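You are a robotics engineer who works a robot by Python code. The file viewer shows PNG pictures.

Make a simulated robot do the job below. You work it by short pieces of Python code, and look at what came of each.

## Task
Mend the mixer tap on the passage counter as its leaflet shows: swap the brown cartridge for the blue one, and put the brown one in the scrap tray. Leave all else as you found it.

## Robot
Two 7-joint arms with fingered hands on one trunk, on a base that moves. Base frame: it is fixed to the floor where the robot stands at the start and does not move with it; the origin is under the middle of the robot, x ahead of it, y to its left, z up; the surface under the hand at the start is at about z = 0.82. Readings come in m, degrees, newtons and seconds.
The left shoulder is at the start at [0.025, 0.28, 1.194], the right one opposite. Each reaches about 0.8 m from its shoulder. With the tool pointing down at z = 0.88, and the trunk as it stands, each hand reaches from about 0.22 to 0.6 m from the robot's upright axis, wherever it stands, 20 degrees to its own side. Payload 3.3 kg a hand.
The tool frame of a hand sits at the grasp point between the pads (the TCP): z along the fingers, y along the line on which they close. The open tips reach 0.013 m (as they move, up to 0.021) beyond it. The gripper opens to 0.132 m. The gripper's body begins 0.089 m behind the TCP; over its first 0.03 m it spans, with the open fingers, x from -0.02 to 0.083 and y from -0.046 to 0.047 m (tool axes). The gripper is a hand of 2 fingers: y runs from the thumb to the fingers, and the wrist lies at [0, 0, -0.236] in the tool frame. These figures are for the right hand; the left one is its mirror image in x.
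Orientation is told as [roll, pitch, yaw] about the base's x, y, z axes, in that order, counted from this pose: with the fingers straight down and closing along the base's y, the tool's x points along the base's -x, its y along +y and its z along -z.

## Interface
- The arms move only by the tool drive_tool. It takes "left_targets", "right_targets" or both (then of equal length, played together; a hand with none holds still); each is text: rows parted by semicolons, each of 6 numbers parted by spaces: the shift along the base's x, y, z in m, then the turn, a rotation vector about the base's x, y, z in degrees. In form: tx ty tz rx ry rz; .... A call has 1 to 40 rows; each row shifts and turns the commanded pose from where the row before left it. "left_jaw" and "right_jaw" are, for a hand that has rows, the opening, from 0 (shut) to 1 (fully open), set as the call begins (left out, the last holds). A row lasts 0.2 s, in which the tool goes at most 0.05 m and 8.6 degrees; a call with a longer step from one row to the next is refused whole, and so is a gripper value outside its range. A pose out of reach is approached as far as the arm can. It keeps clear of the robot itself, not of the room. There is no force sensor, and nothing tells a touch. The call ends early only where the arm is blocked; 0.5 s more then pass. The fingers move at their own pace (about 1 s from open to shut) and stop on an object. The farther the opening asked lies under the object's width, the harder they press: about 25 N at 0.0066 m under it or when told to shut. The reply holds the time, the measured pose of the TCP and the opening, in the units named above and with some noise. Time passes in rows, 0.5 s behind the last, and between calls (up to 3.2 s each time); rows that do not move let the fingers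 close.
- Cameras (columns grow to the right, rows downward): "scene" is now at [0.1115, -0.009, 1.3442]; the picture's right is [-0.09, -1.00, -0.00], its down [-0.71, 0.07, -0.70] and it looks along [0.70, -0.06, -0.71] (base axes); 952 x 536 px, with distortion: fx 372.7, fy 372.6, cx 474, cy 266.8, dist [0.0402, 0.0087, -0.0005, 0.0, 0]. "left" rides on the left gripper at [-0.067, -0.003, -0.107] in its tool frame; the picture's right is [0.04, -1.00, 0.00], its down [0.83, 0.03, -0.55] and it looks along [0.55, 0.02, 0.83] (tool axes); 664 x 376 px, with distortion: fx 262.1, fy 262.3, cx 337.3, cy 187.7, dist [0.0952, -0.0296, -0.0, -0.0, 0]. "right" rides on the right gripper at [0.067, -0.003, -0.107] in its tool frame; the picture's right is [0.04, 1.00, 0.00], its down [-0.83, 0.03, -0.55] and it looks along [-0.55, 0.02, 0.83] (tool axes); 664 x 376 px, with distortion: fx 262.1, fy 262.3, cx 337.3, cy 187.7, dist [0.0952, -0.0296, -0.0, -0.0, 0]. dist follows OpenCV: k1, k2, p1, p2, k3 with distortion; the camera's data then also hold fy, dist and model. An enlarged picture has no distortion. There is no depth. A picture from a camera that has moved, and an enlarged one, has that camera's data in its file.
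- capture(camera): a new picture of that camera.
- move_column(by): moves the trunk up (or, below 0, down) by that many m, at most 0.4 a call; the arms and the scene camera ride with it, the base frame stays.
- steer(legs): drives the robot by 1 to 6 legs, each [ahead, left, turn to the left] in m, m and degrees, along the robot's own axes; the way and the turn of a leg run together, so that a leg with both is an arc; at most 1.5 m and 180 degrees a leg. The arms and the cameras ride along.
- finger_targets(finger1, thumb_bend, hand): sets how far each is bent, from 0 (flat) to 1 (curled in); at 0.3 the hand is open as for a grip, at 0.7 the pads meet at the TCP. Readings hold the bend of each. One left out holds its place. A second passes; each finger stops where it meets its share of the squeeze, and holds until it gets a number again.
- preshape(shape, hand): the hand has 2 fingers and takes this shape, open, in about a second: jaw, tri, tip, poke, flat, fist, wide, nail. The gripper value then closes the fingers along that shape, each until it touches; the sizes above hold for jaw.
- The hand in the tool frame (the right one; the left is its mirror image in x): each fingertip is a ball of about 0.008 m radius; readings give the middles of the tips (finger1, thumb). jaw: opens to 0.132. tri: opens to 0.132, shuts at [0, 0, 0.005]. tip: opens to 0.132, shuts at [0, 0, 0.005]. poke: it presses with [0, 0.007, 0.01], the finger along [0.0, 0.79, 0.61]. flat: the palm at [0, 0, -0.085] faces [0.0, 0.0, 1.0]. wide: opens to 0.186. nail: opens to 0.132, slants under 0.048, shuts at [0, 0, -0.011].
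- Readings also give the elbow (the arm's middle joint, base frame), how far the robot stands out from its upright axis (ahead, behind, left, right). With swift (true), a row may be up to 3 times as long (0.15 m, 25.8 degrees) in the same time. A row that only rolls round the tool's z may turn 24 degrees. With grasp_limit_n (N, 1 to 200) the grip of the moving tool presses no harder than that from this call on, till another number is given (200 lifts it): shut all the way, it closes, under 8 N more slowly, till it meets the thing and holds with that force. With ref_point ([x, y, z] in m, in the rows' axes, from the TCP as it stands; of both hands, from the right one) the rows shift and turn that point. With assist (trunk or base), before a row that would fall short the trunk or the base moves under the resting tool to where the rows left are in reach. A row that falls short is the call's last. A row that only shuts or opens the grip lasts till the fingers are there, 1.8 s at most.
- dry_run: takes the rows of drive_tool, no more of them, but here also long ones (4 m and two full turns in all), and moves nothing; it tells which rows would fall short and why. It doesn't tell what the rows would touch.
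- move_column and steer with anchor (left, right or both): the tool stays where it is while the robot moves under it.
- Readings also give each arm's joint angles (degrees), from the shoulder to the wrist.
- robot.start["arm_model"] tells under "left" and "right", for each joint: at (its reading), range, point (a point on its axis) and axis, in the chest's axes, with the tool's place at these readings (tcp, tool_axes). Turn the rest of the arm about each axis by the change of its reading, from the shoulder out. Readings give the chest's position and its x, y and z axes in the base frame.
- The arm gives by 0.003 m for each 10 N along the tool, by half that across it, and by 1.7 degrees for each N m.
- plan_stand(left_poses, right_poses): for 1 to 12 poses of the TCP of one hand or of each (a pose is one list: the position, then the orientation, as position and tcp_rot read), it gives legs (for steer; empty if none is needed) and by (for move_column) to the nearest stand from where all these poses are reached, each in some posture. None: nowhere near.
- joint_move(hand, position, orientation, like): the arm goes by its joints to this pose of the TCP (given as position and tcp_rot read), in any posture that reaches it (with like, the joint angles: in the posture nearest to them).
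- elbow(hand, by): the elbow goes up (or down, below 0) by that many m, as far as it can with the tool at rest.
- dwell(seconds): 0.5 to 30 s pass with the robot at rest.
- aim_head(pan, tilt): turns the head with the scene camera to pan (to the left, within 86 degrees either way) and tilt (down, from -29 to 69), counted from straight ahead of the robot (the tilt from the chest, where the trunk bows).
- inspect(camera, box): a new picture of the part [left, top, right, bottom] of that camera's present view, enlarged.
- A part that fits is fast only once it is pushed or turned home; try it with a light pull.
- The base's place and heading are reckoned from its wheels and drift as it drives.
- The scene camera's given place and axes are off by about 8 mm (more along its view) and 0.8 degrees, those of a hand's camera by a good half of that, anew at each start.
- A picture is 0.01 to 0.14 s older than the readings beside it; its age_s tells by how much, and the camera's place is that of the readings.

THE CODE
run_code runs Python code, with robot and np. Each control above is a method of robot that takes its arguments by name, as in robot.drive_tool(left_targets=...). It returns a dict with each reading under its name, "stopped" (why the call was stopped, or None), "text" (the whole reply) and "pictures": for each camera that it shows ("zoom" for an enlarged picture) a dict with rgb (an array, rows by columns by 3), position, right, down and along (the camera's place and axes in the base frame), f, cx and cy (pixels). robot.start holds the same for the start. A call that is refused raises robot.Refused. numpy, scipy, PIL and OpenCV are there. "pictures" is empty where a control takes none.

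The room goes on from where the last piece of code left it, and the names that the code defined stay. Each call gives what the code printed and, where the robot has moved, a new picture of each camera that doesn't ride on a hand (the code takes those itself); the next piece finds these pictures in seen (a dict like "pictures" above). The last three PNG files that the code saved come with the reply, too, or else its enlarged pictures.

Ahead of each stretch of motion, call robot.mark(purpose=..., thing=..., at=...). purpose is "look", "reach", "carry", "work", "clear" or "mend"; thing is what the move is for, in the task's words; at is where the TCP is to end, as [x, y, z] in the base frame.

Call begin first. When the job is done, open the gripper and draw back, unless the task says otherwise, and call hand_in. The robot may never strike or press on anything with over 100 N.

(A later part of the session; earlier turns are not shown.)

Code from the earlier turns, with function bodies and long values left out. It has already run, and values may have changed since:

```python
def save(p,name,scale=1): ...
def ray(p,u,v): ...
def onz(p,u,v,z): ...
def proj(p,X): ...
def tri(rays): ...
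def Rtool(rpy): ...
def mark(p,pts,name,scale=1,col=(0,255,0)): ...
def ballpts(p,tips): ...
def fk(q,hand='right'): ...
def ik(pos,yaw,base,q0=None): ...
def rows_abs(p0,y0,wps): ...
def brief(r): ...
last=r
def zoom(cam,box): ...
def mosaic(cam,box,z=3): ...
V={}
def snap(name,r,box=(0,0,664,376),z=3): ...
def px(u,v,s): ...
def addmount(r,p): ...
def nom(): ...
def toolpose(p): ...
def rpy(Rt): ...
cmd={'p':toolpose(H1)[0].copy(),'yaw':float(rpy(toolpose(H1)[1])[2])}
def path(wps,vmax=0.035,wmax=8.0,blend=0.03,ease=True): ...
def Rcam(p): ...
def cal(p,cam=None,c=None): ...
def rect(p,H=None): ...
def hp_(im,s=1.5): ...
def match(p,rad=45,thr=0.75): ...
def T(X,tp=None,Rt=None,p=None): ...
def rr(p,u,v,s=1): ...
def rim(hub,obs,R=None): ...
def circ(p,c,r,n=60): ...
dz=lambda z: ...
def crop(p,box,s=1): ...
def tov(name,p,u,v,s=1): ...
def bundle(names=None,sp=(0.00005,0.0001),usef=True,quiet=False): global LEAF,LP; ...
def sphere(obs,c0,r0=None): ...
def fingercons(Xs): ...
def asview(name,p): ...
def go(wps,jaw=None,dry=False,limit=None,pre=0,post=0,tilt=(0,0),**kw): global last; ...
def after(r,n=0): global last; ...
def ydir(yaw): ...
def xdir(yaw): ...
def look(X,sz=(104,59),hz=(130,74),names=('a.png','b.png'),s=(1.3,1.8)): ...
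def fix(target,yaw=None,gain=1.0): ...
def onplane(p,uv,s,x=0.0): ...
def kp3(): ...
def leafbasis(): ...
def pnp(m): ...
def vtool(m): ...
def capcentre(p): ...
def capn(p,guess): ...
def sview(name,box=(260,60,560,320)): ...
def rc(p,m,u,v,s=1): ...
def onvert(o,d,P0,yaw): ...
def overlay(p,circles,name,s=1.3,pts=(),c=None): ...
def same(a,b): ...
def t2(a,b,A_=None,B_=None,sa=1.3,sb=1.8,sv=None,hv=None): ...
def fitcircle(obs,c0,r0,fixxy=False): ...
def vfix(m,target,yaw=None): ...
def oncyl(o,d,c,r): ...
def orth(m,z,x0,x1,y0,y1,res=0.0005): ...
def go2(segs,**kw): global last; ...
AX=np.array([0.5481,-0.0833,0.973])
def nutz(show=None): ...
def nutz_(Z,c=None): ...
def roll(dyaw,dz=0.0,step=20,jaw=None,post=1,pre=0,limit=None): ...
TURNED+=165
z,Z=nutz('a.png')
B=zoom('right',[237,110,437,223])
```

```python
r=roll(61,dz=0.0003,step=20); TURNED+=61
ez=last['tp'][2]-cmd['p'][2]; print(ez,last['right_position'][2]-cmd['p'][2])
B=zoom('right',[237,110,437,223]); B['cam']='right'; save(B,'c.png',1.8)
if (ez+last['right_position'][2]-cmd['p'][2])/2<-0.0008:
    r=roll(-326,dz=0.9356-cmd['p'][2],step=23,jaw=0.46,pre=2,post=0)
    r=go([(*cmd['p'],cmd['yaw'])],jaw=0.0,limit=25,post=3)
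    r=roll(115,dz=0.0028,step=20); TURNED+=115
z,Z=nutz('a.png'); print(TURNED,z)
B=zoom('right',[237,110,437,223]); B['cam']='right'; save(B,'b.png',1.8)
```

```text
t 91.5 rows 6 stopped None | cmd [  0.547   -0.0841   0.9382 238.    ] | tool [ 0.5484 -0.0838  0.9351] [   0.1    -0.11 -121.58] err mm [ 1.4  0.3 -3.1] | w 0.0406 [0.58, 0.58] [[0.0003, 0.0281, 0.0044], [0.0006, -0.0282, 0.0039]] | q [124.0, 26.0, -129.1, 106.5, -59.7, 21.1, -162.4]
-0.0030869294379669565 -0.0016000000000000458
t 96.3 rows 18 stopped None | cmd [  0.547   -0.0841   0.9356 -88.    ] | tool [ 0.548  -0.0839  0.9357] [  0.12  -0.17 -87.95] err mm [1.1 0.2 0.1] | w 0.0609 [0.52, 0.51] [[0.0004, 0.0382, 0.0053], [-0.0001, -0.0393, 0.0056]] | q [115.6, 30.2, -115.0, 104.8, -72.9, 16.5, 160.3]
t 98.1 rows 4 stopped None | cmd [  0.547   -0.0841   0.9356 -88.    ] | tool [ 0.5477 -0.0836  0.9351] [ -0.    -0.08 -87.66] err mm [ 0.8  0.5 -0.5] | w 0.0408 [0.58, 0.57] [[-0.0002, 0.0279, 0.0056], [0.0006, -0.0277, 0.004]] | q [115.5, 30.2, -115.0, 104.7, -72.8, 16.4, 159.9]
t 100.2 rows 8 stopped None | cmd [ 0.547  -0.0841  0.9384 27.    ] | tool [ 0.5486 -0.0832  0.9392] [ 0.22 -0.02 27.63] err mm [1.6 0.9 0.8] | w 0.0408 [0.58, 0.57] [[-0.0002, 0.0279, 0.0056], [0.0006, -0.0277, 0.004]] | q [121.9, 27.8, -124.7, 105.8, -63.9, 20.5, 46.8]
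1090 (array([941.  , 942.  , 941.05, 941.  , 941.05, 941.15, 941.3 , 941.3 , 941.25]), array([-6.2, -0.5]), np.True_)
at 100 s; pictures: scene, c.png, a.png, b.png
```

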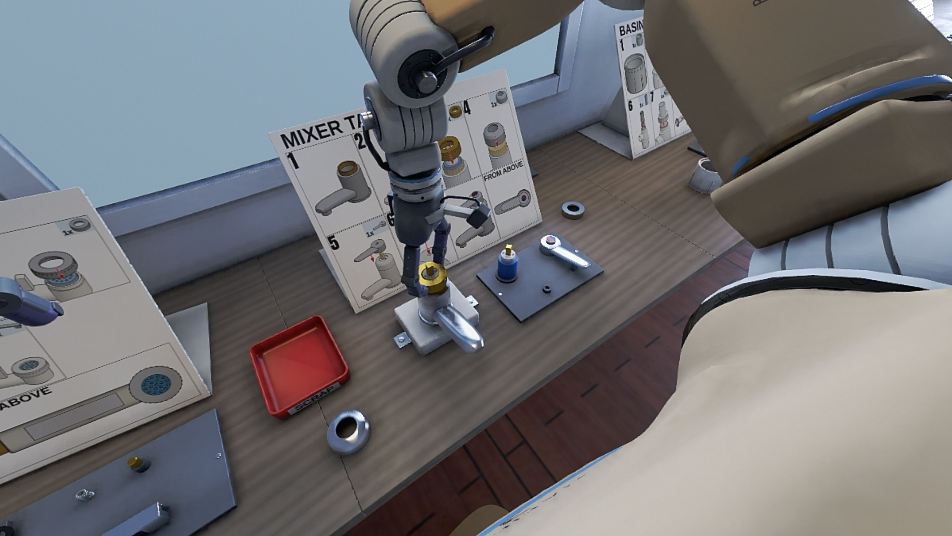

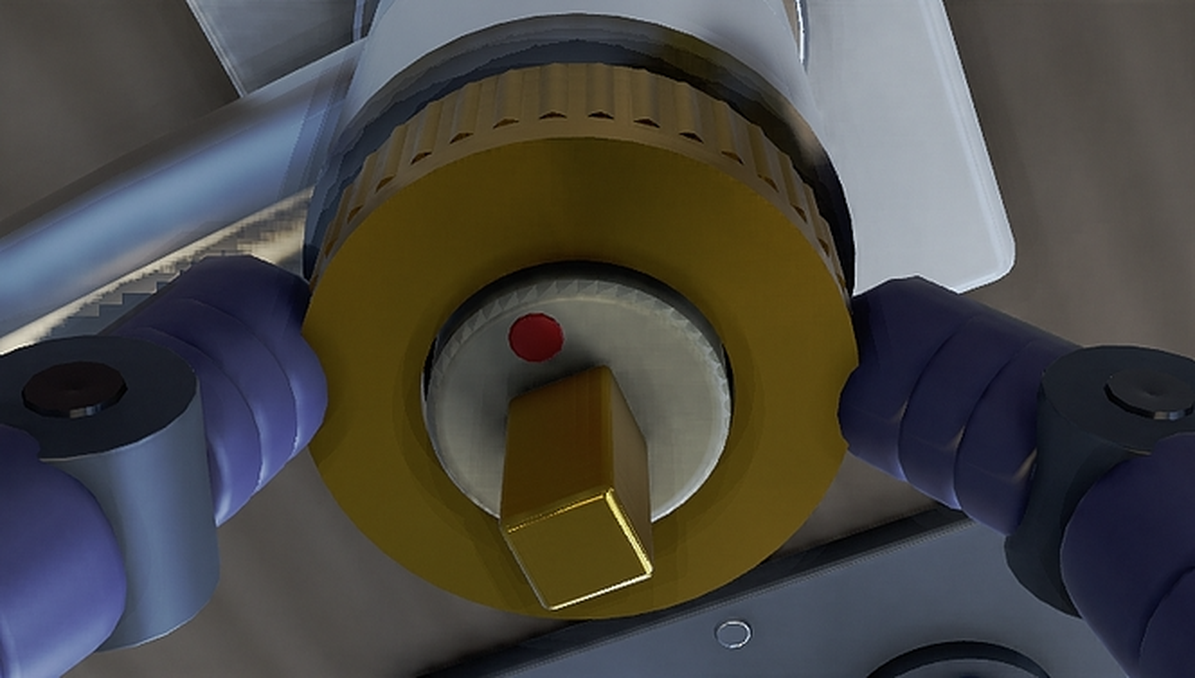

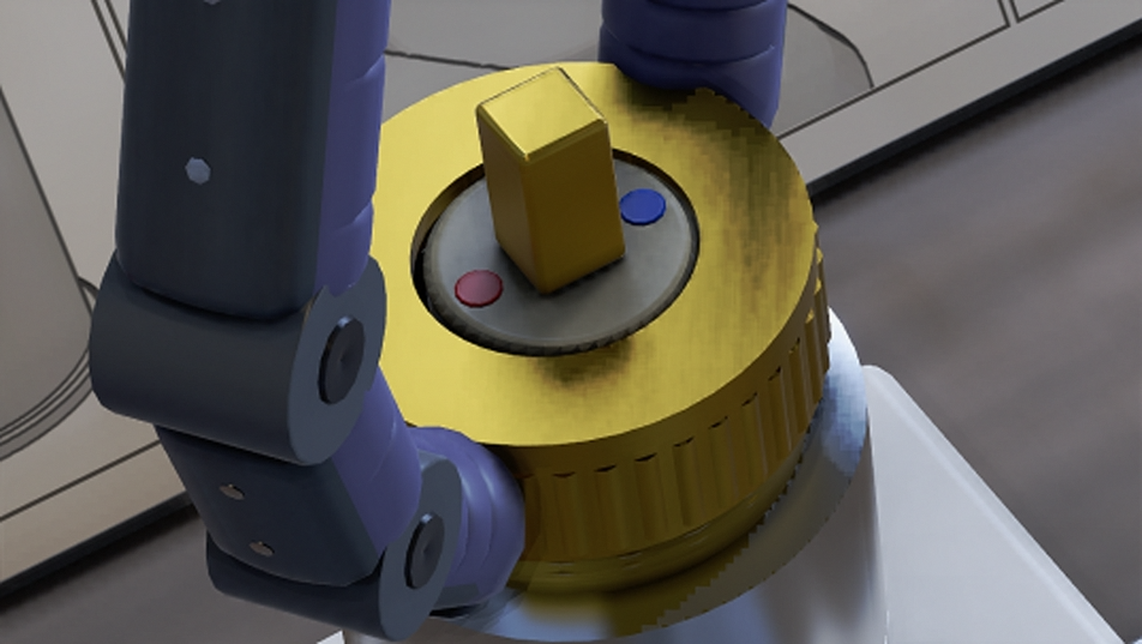

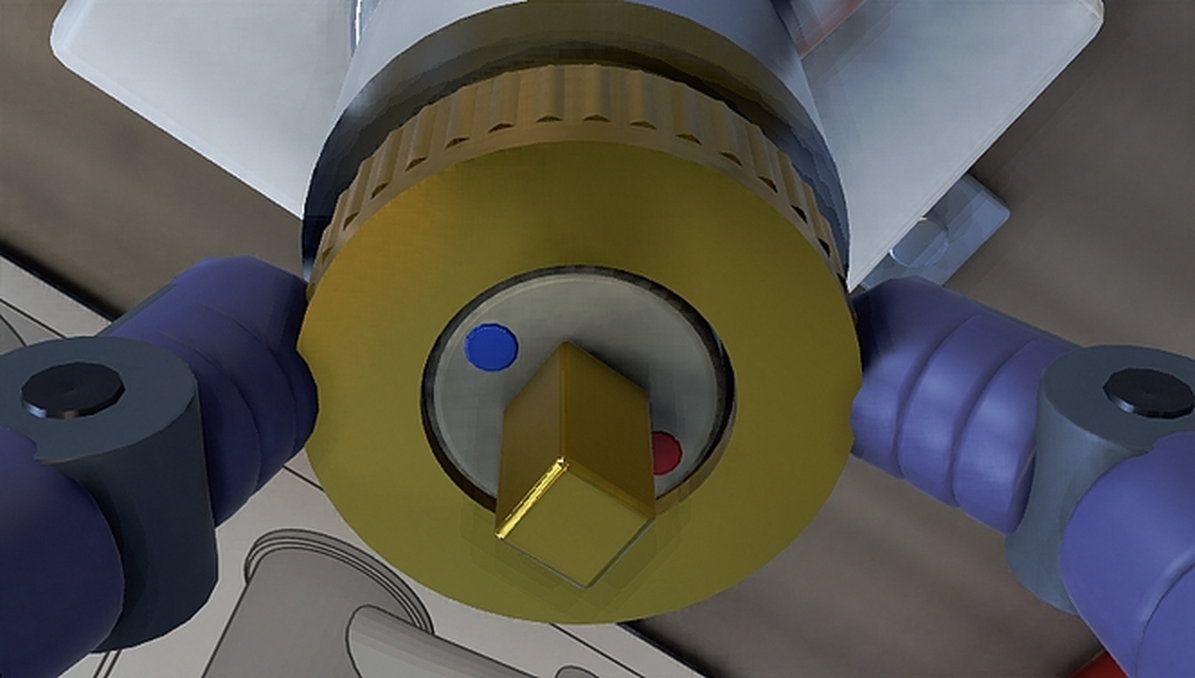

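```python
B_nutfree=B; NUTFREECMD=cmd['p'].copy()
robot.mark(purpose='carry',thing='brass nut of the mixer tap',at=[0.465,0.032,0.839])
p=cmd['p'].copy(); y=cmd['yaw']
segs=[([(p[0],p[1],0.957,y)],dict(vmax=0.007,ease=False)),([(p[0],p[1],0.992,y),(0.515,-0.03,0.992,y),(0.463,0.032,0.93,y),(0.463,0.032,0.852,y)],dict(vmax=0.033,blend=0.012)),([(0.463,0.032,0.8382,y)],dict(vmax=0.005))]
print(go2(segs,dry=True))
r=go2(segs,post=0)
A,B=look(np.array([0.465,0.032,0.835]),sz=(140,79),hz=(260,147))
Zn=zoom('scene',[395,252,470,312]); Zn['cam']='scene'; save(Zn,'c.png',1.4)
```

```text
every row is in reach
right fingertips at the last pose, as now bent (base frame): [[0.452, 0.058, 0.834], [0.478, 0.008, 0.834]]
t 103.8 rows 17 stopped None | cmd [ 0.463   0.032   0.8382 27.    ] | tool [0.4647 0.0345 0.8389] [ 0.35  0.13 27.25] err mm [1.7 2.5 0.7] | w 0.0408 [0.58, 0.57] [[-0.0002, 0.0279, 0.0056], [0.0006, -0.0277, 0.004]] | q [106.2, 9.3, -120.3, 115.2, -58.6, 1.8, 75.1]
at 104 s; pictures: scene, a.png, b.png, c.png
```

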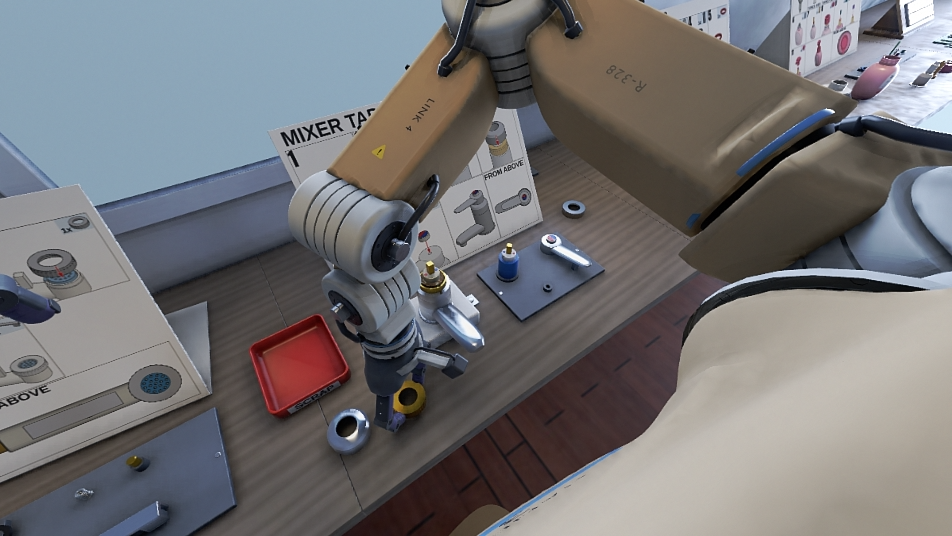

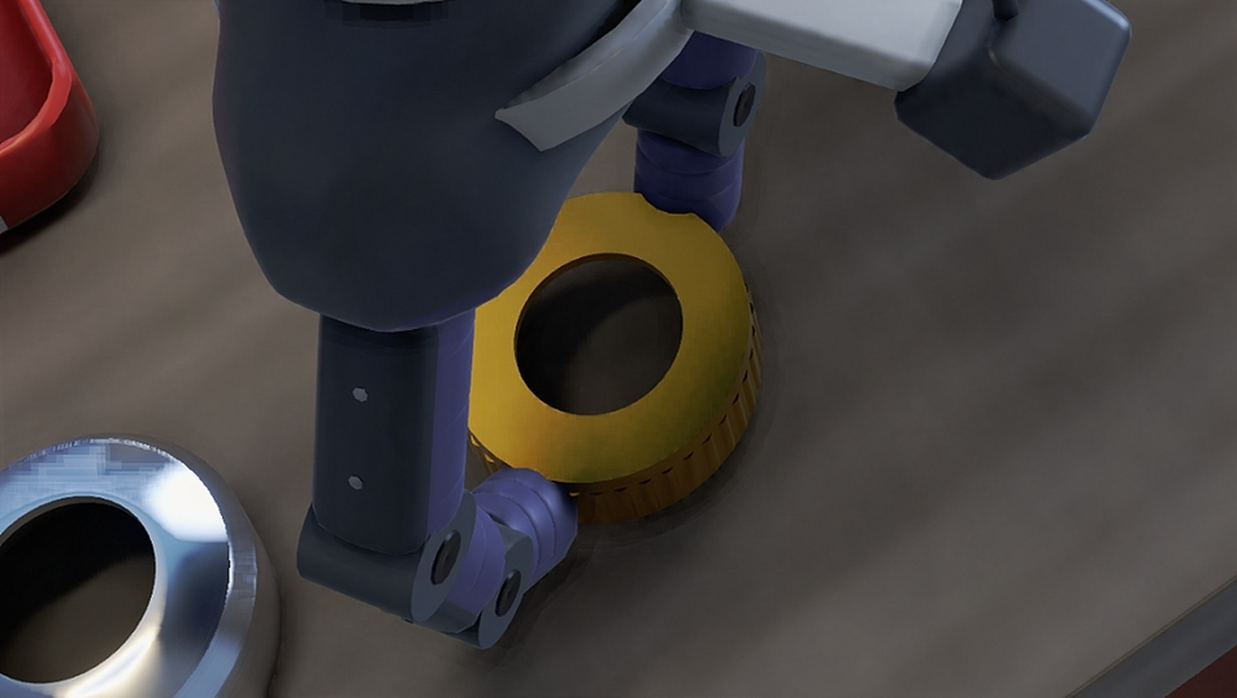

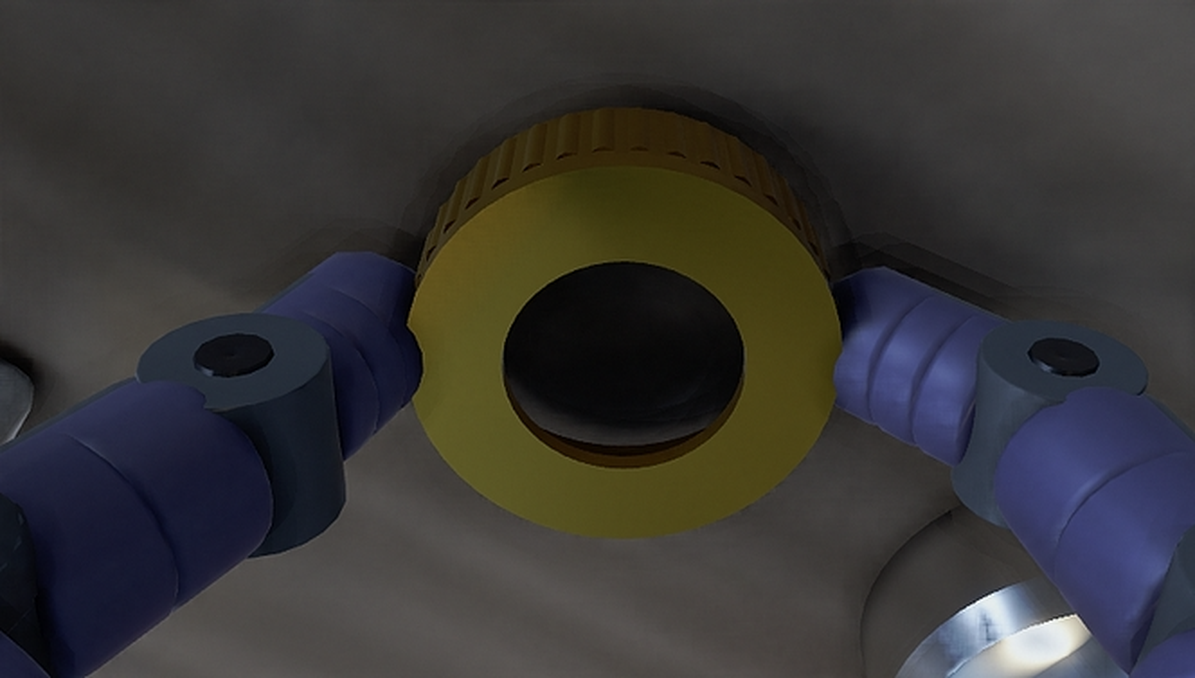

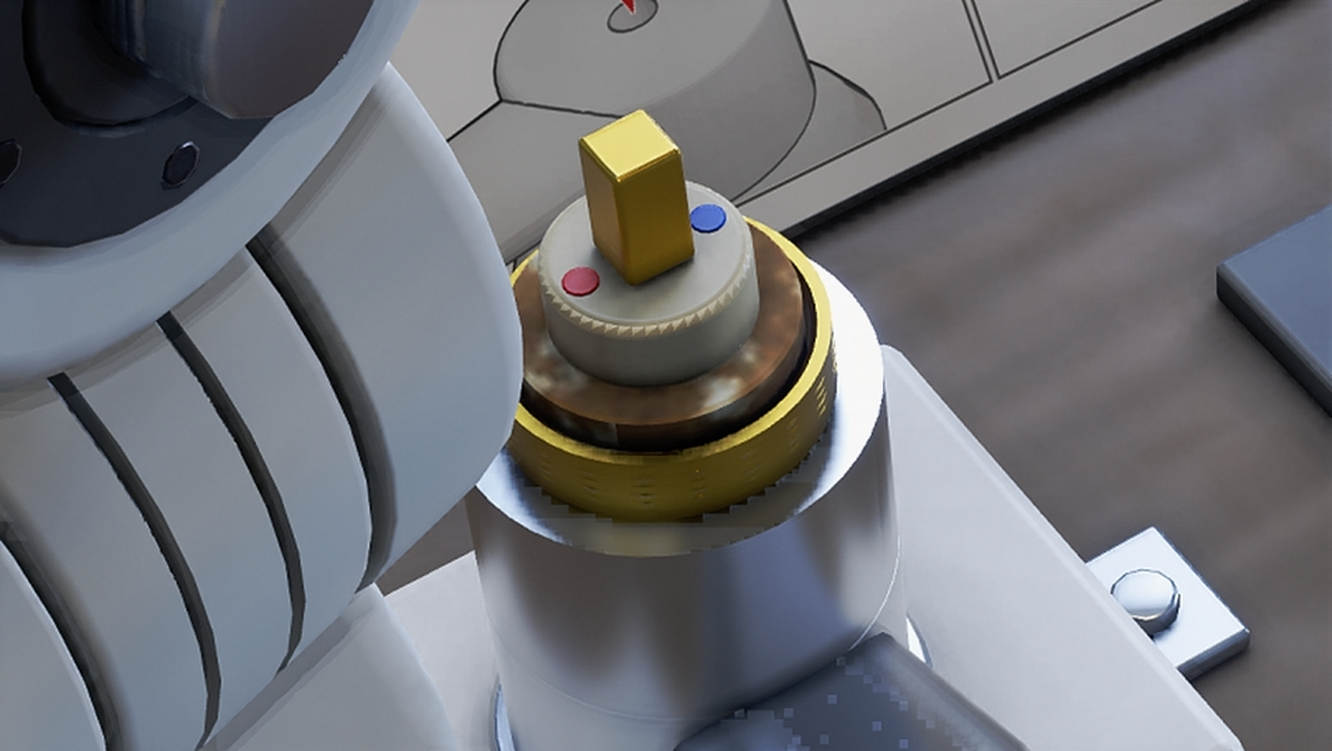

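```python
B_nutpark=B; NUTPARK=cmd['p'].copy(); NUTYAW=cmd['yaw']
p=cmd['p'].copy(); y=cmd['yaw']
robot.mark(purpose='clear',thing='brass nut of the mixer tap',at=[0.465,0.032,0.87])
r=go([(p[0],p[1],p[2]+0.001,y)],jaw=0.46,post=1)
robot.mark(purpose='reach',thing='brown cartridge',at=[AX[0],AX[1],0.958])
segs=[([(p[0],p[1],0.93,y),(0.505,-0.02,0.995,8),(0.547,-0.0841,0.995,-8),(0.547,-0.0841,0.972,-8)],dict(vmax=0.035,blend=0.025))]
r=go2(segs,post=2)
m=snap('h13',last); pnp(m); tp,Rt=vtool(m); print(tp,rpy(Rt)); s13=sview('s13')
A,B=look(np.r_[AX[:2],0.935],sz=(100,57),hz=(170,96))
```

```text
t 105.3 rows 2 stopped None | cmd [ 0.463   0.032   0.8392 27.    ] | tool [0.465  0.0335 0.8399] [ 0.25 -0.01 27.16] err mm [2.  1.5 0.7] | w 0.0607 [0.52, 0.51] [[-0.0005, 0.0376, 0.0046], [-0.0001, -0.0395, 0.0044]] | q [106.2, 9.4, -120.3, 115.1, -58.7, 1.9, 75.0]
t 108.3 rows 11 stopped None | cmd [ 0.547  -0.0841  0.972  -8.    ] | tool [ 0.5502 -0.084   0.9708] [ 0.04 -0.08 -7.68] err mm [ 3.2  0.1 -1.2] | w 0.0607 [0.52, 0.51] [[-0.0005, 0.0376, 0.0046], [-0.0001, -0.0395, 0.0044]] | q [123.7, 29.1, -119.1, 104.8, -70.9, 23.4, 80.0]
matches 66 rms px 0.14
pnp right n 66 rms 0.15400000000000003 d mm [-0.68  1.2  -1.38] deg [-0.05   0.006  0.046]
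[ 0.5504 -0.0847  0.9727] [ 0.0697 -0.1307 -7.711 ]
matches 116 rms px 0.07
pnp scene n 116 rms 0.068 d mm [ 0.05 -0.03  0.01] deg [-0.007 -0.001 -0.001]
at 108 s; pictures: scene, a.png, b.png
```

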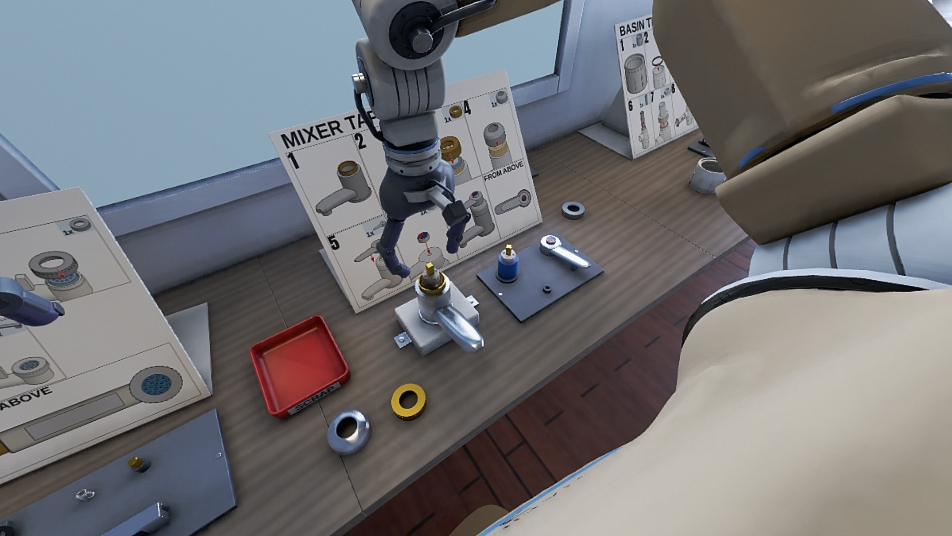

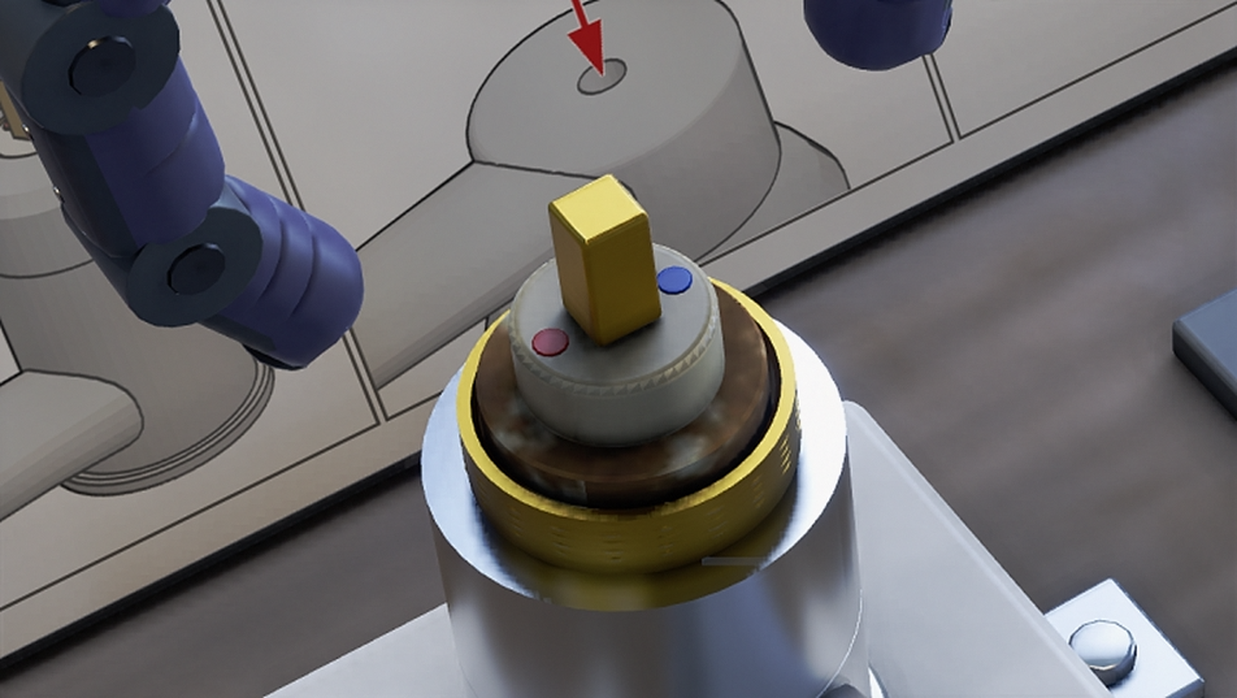

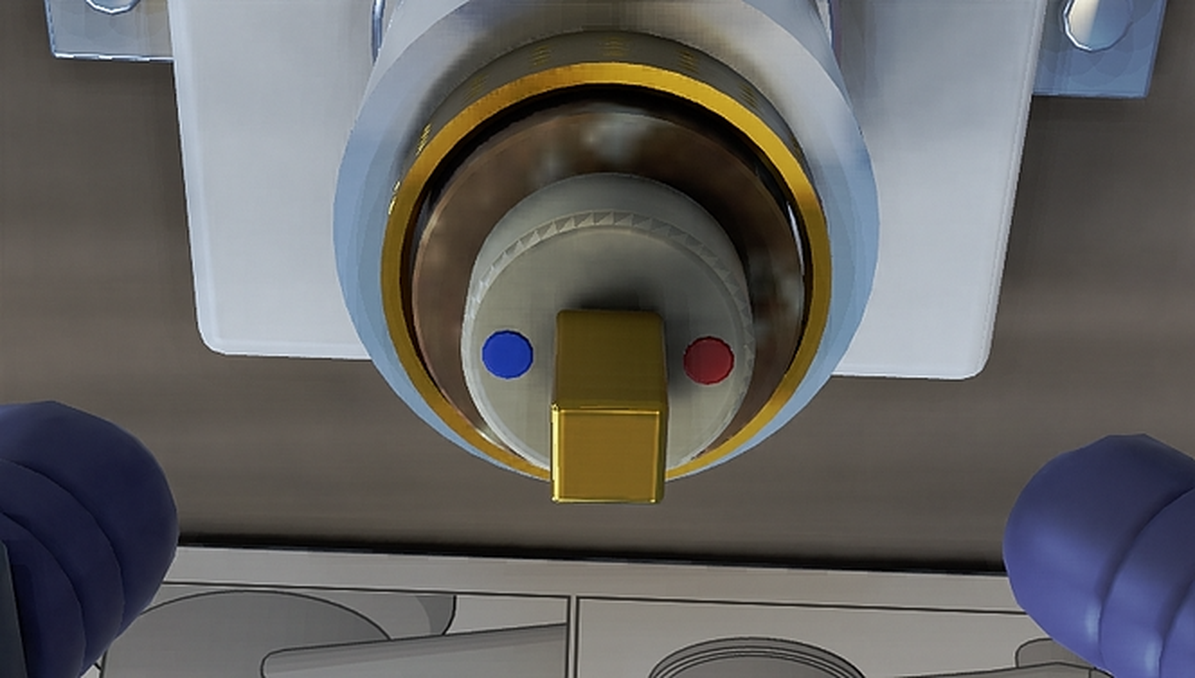

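```python
h13=V['h13']
print('collar in',fitcircle([(A,s13,1.3,[(471,400),(490,455),(550,500),(620,516),(700,495),(760,440),(782,375)]),(B,h13,1.8,[(400,265),(425,180),(510,105),(605,83),(700,108),(785,185),(815,280)])],np.r_[AX[:2],0.928],0.0185))
print(t2((550,342),(709,361),sv=s13,hv=h13),t2((674,280),(507,354),sv=s13,hv=h13))
w=vfix(h13,[AX[0]+0.0003,AX[1],0.958])
r=go([w],vmax=0.006,jaw=0.17,post=3)
m=snap('h14',last); pnp(m); tp,Rt=vtool(m); print(tp,rpy(Rt))
A,B=look(np.r_[AX[:2],0.948],sz=(80,45),hz=(150,85))
```

```text
collar in (array([ 0.5483, -0.0833,  0.926 ,  0.0186]), array([ 0.03, -0.43, -0.33,  0.54,  0.3 , -0.33,  0.25, -0.05,  0.05, -0.12, -0.09, -0.28, -0.05,  0.52]))
(array([ 0.5494, -0.0747,  0.9411]), [0.0001, 0.0001]) (array([ 0.5472, -0.0915,  0.9409]), [0.0, 0.0])
t 109.9 rows 7 stopped None | cmd [ 0.545  -0.0827  0.9573 -8.    ] | tool [ 0.5473 -0.0807  0.9577] [ 0.06 -0.09 -7.69] err mm [2.3 2.  0.4] | w 0.0219 [0.63, 0.63] [[-0.0004, 0.0197, 0.006], [-0.0007, -0.0213, 0.0046]] | q [121.7, 29.1, -119.0, 105.9, -69.9, 21.2, 81.4]
matches 61 rms px 0.16
pnp right n 61 rms 0.18600000000000003 d mm [-0.56  0.54 -0.62] deg [-0.044 -0.02   0.007]
[ 0.5474 -0.0813  0.9586] [ 0.0483 -0.1334 -7.7034]
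at 110 s; pictures: scene, a.png, b.png
```

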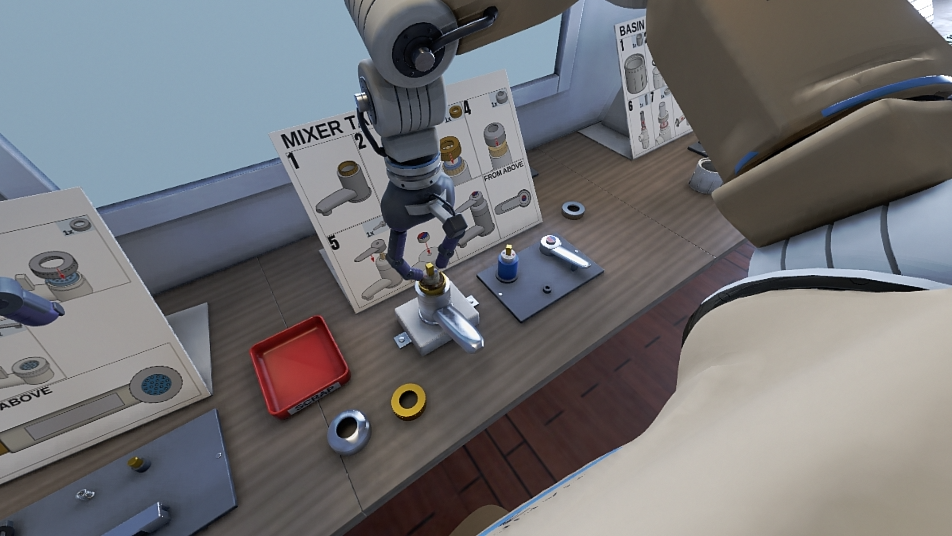

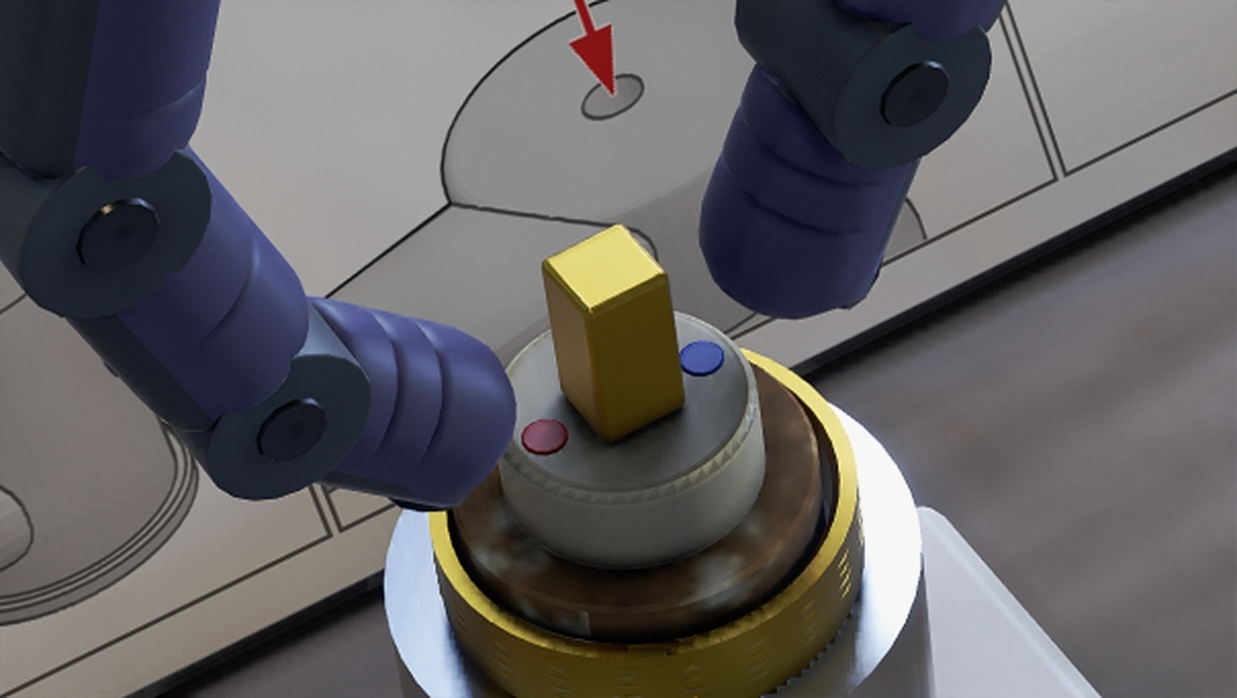

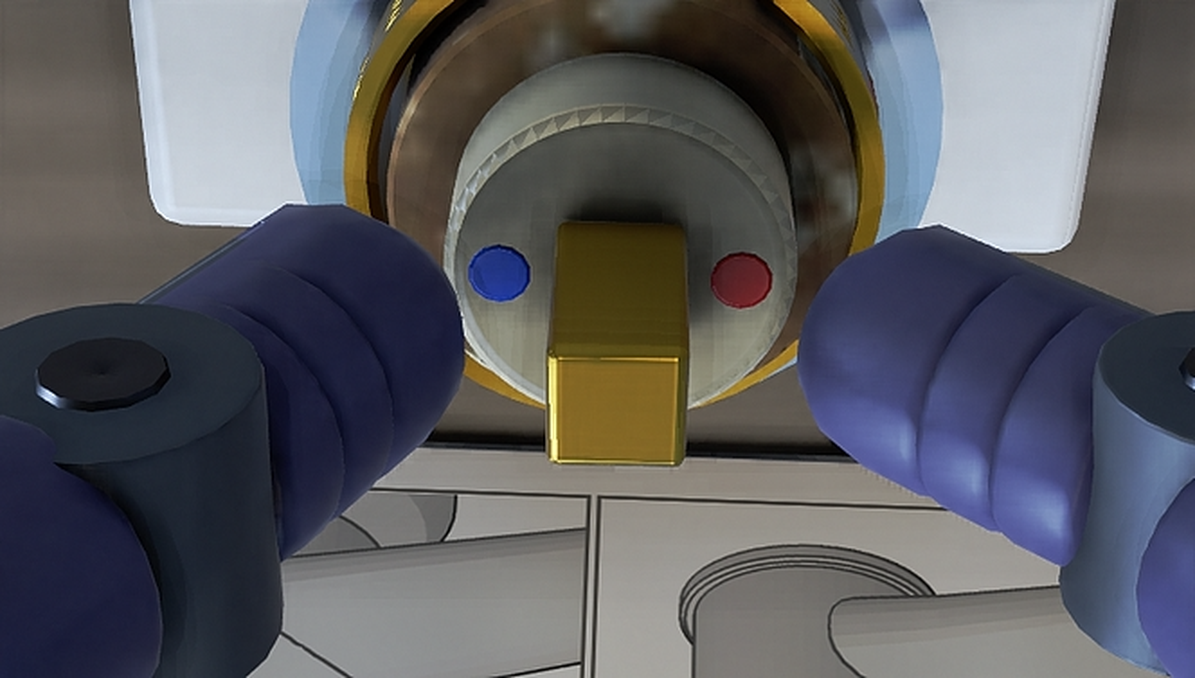

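```python
p=cmd['p']+[0.0005,-0.0014,-0.0008]
r=go([(*p,cmd['yaw'])],jaw=0.0,limit=25,post=4)
m=snap('h15',last); pnp(m); tp,Rt=vtool(m); print(tp,rpy(Rt)); CARTCMD=cmd['p'].copy()
B_cart=zoom('right',[260,120,410,205]); B_cart['cam']='right'; save(B_cart,'c.png',1.8)
robot.mark(purpose='work',thing='brown cartridge',at=[AX[0],AX[1],1.02])
p=cmd['p']+[0,0,0.006]
r=go([(*p,cmd['yaw'])],vmax=0.003,post=0)
A,B=look(np.r_[AX[:2],0.948],sz=(80,45),hz=(150,85))
```

```text
t 111.3 rows 5 stopped None | cmd [ 0.5455 -0.0841  0.9565 -8.    ] | tool [ 0.5498 -0.0831  0.9555] [ 0.09 -0.14 -7.72] err mm [ 4.4  1.  -1.1] | w 0.0054 [0.69, 0.69] [[-0.0002, 0.0105, 0.0046], [-0.0001, -0.0092, 0.0036]] | q [121.5, 29.2, -119.2, 105.7, -69.8, 21.0, 81.1]
matches 61 rms px 0.16
pnp right n 61 rms 0.18000000000000002 d mm [ 0.1  -0.62 -2.15] deg [ 0.015 -0.027 -0.026]
[ 0.5481 -0.0829  0.9569] [ 0.0548 -0.1262 -7.7097]
t 112.4 rows 4 stopped None | cmd [ 0.5455 -0.0841  0.9625 -8.    ] | tool [ 0.5465 -0.083   0.9621] [ 0.08 -0.07 -7.7 ] err mm [ 1.   1.1 -0.4] | w 0.0054 [0.69, 0.69] [[-0.0002, 0.0105, 0.0046], [-0.0001, -0.0092, 0.0036]] | q [122.3, 29.4, -118.8, 105.9, -70.4, 21.7, 81.1]
at 112 s; pictures: scene, c.png, a.png, b.png
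```

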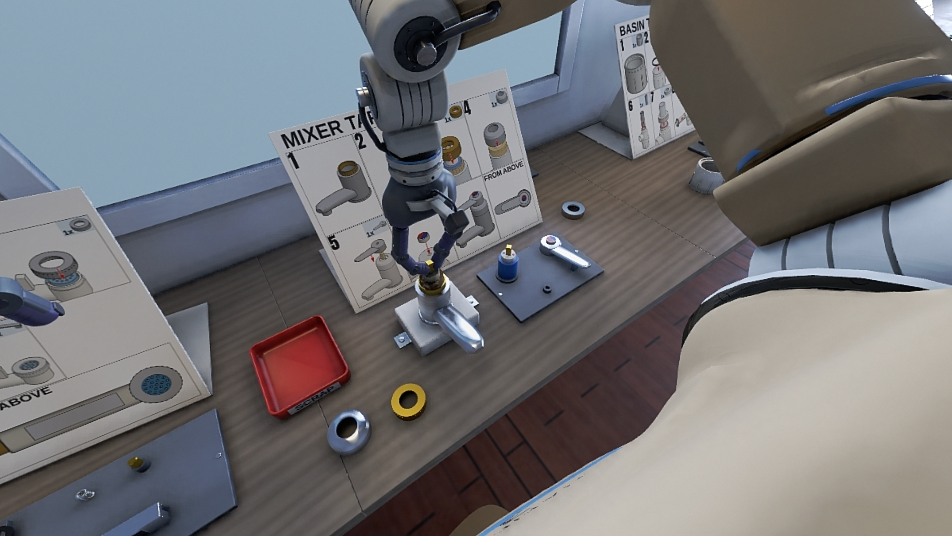

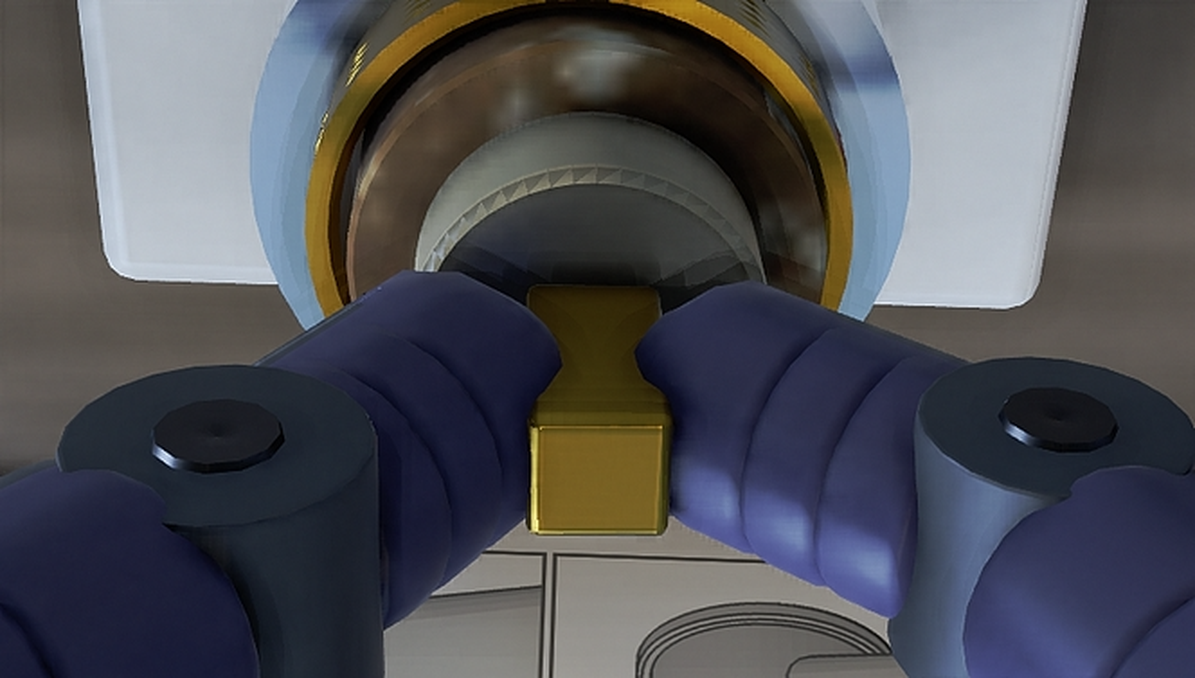

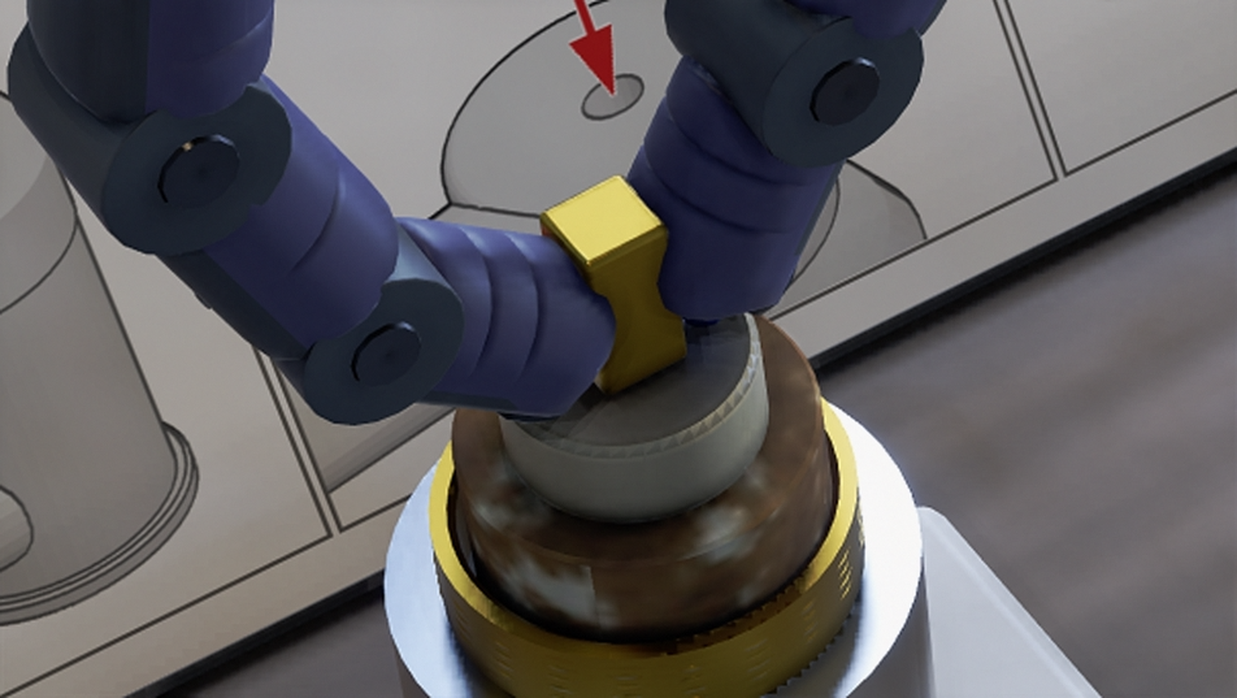

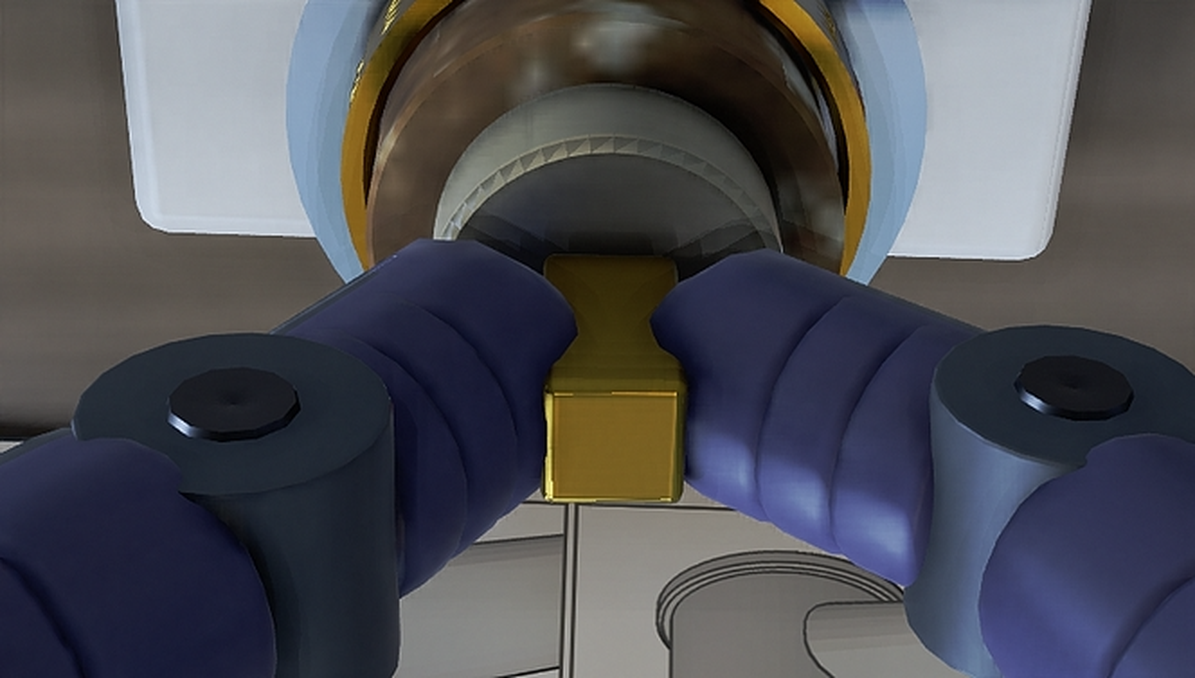

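```python
p=cmd['p'].copy()
r=go([(p[0],p[1],1.022,cmd['yaw'])],vmax=0.012,post=0)
A,B=look(np.r_[AX[:2],0.965],sz=(150,85),hz=(200,113),s=(1.4,1.8))
```

```text
t 114.1 rows 6 stopped None | cmd [ 0.5455 -0.0841  1.022  -8.    ] | tool [ 0.5468 -0.0827  1.0222] [ 0.08 -0.22 -7.75] err mm [1.3 1.4 0.2] | w 0.0054 [0.69, 0.69] [[-0.0002, 0.0105, 0.0046], [-0.0001, -0.0092, 0.0036]] | q [132.7, 27.4, -121.5, 104.0, -71.0, 32.0, 79.4]
at 114 s; pictures: scene, a.png, b.png
```

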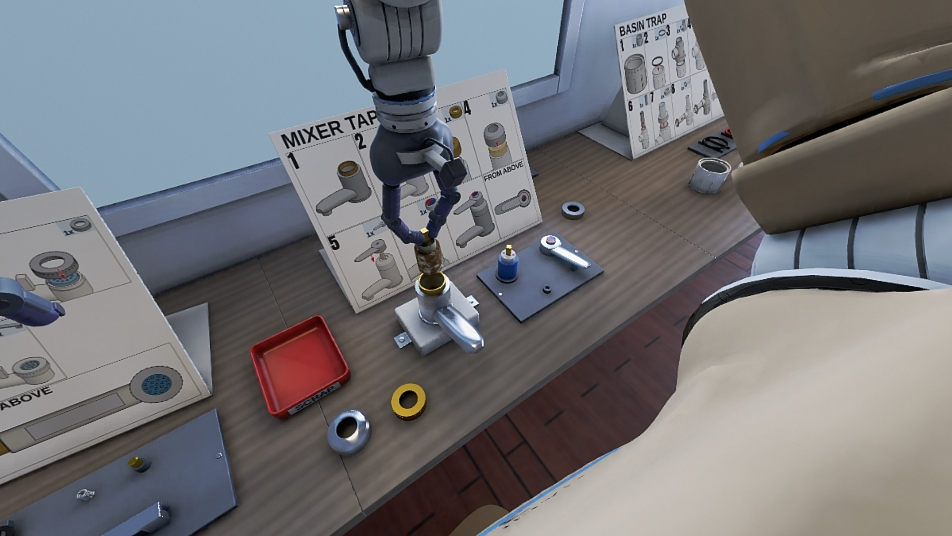

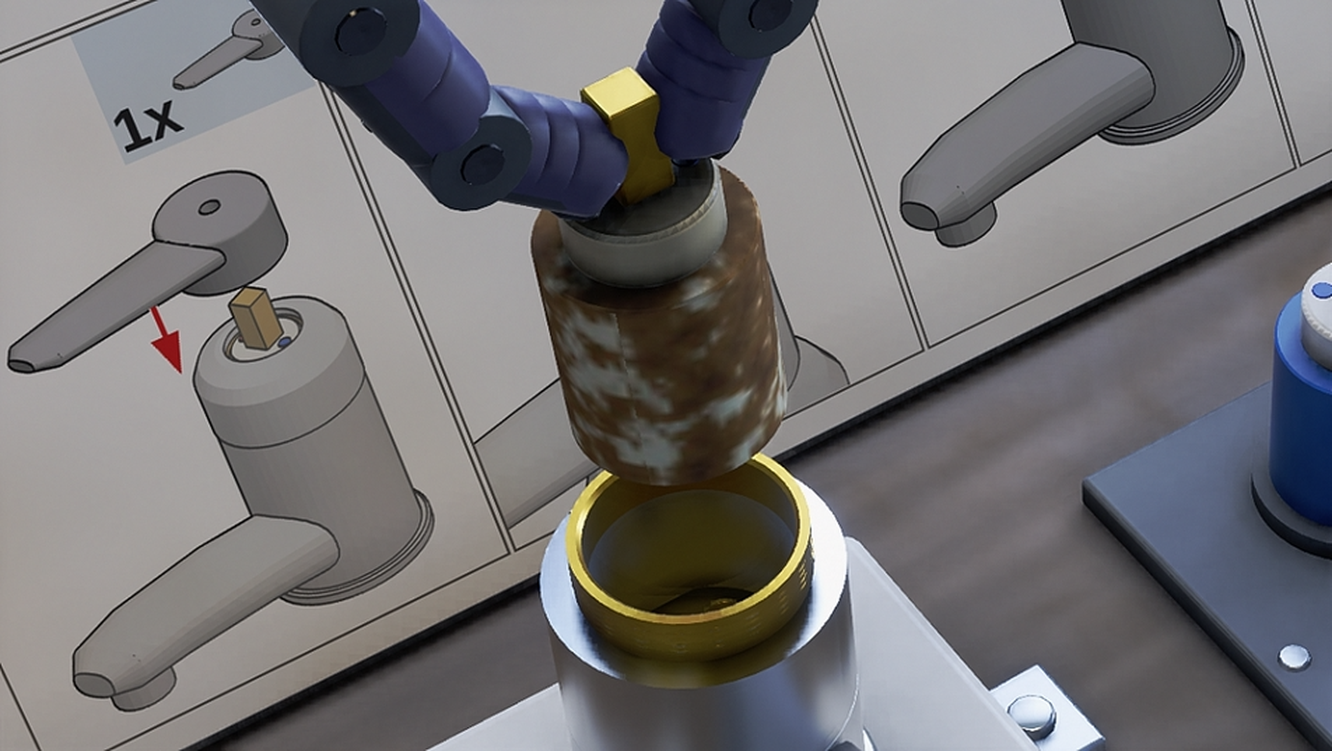

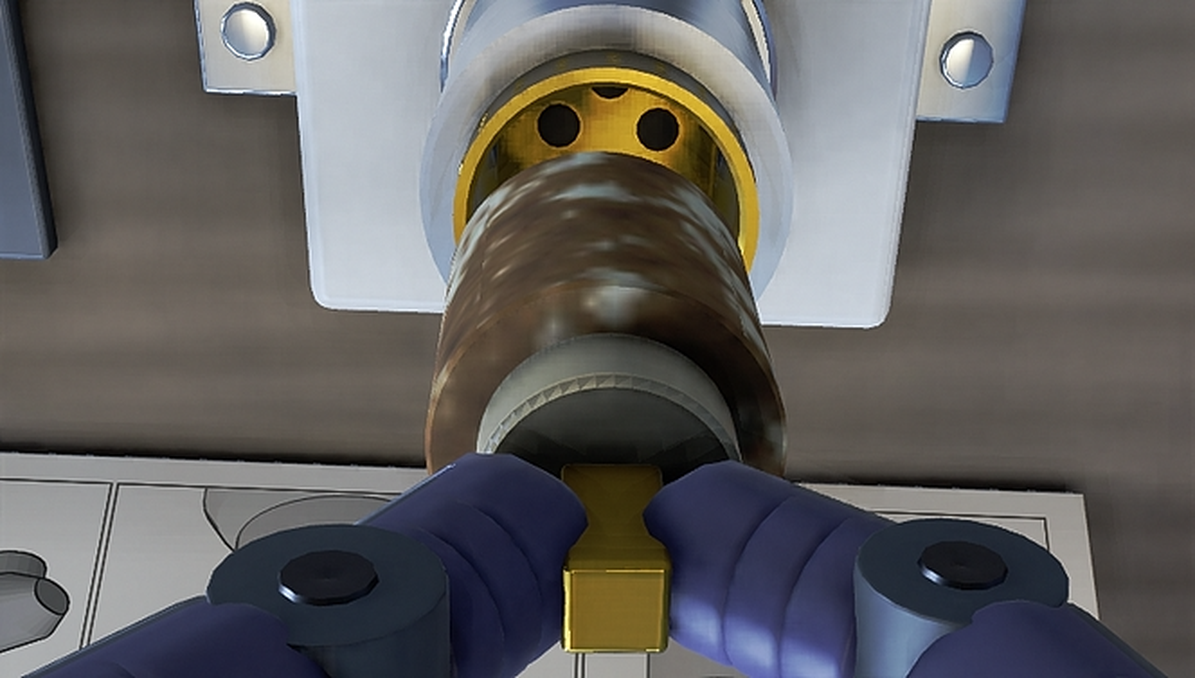

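```python
bot=oncyl(*rr(A,680,485,1.4),np.array([0.5478,-0.0832,0]),0.0175); print('bottom',bot,'below cmd',cmd['p'][2]-bot[2])
s2=V['s2']; h2=V['h2']
# tray rim corners: scene mosaic and hand mosaic (0.7 scale)
for a,b in [((249,875),(924,352)),((59,968),(1093,358)),((128,1150),(1180,163)),((334,1043),(990,147))]:
    print(tri([rc(s2,s2,*a,0.7),rc(h2,h2,*b,0.7)]))
TR=np.array([0.615,0.112])
p=cmd['p'].copy(); y=cmd['yaw']
segs=[([(0.56,-0.04,1.022,y),(TR[0],TR[1],0.99,y),(TR[0],TR[1],0.91,y)],dict(vmax=0.033,blend=0.04)),([(TR[0],TR[1],0.895,y)],dict(vmax=0.005))]
print(go2(segs,dry=True))
```

```text
bottom [ 0.5331 -0.0737  0.9577] below cmd 0.06428409425876036
(array([0.6754, 0.0574, 0.8412]), [0.0014, 0.0014])
(array([0.6834, 0.1623, 0.8498]), [0.0003, 0.0003])
(array([0.5657, 0.1759, 0.8451]), [0.001, 0.001])
(array([0.5498, 0.0751, 0.8403]), [0.0004, 0.0004])
every row is in reach
right fingertips at the last pose, as now bent (base frame): [[0.618, 0.123, 0.89], [0.616, 0.104, 0.891]]
at 114 s; pictures: scene
```

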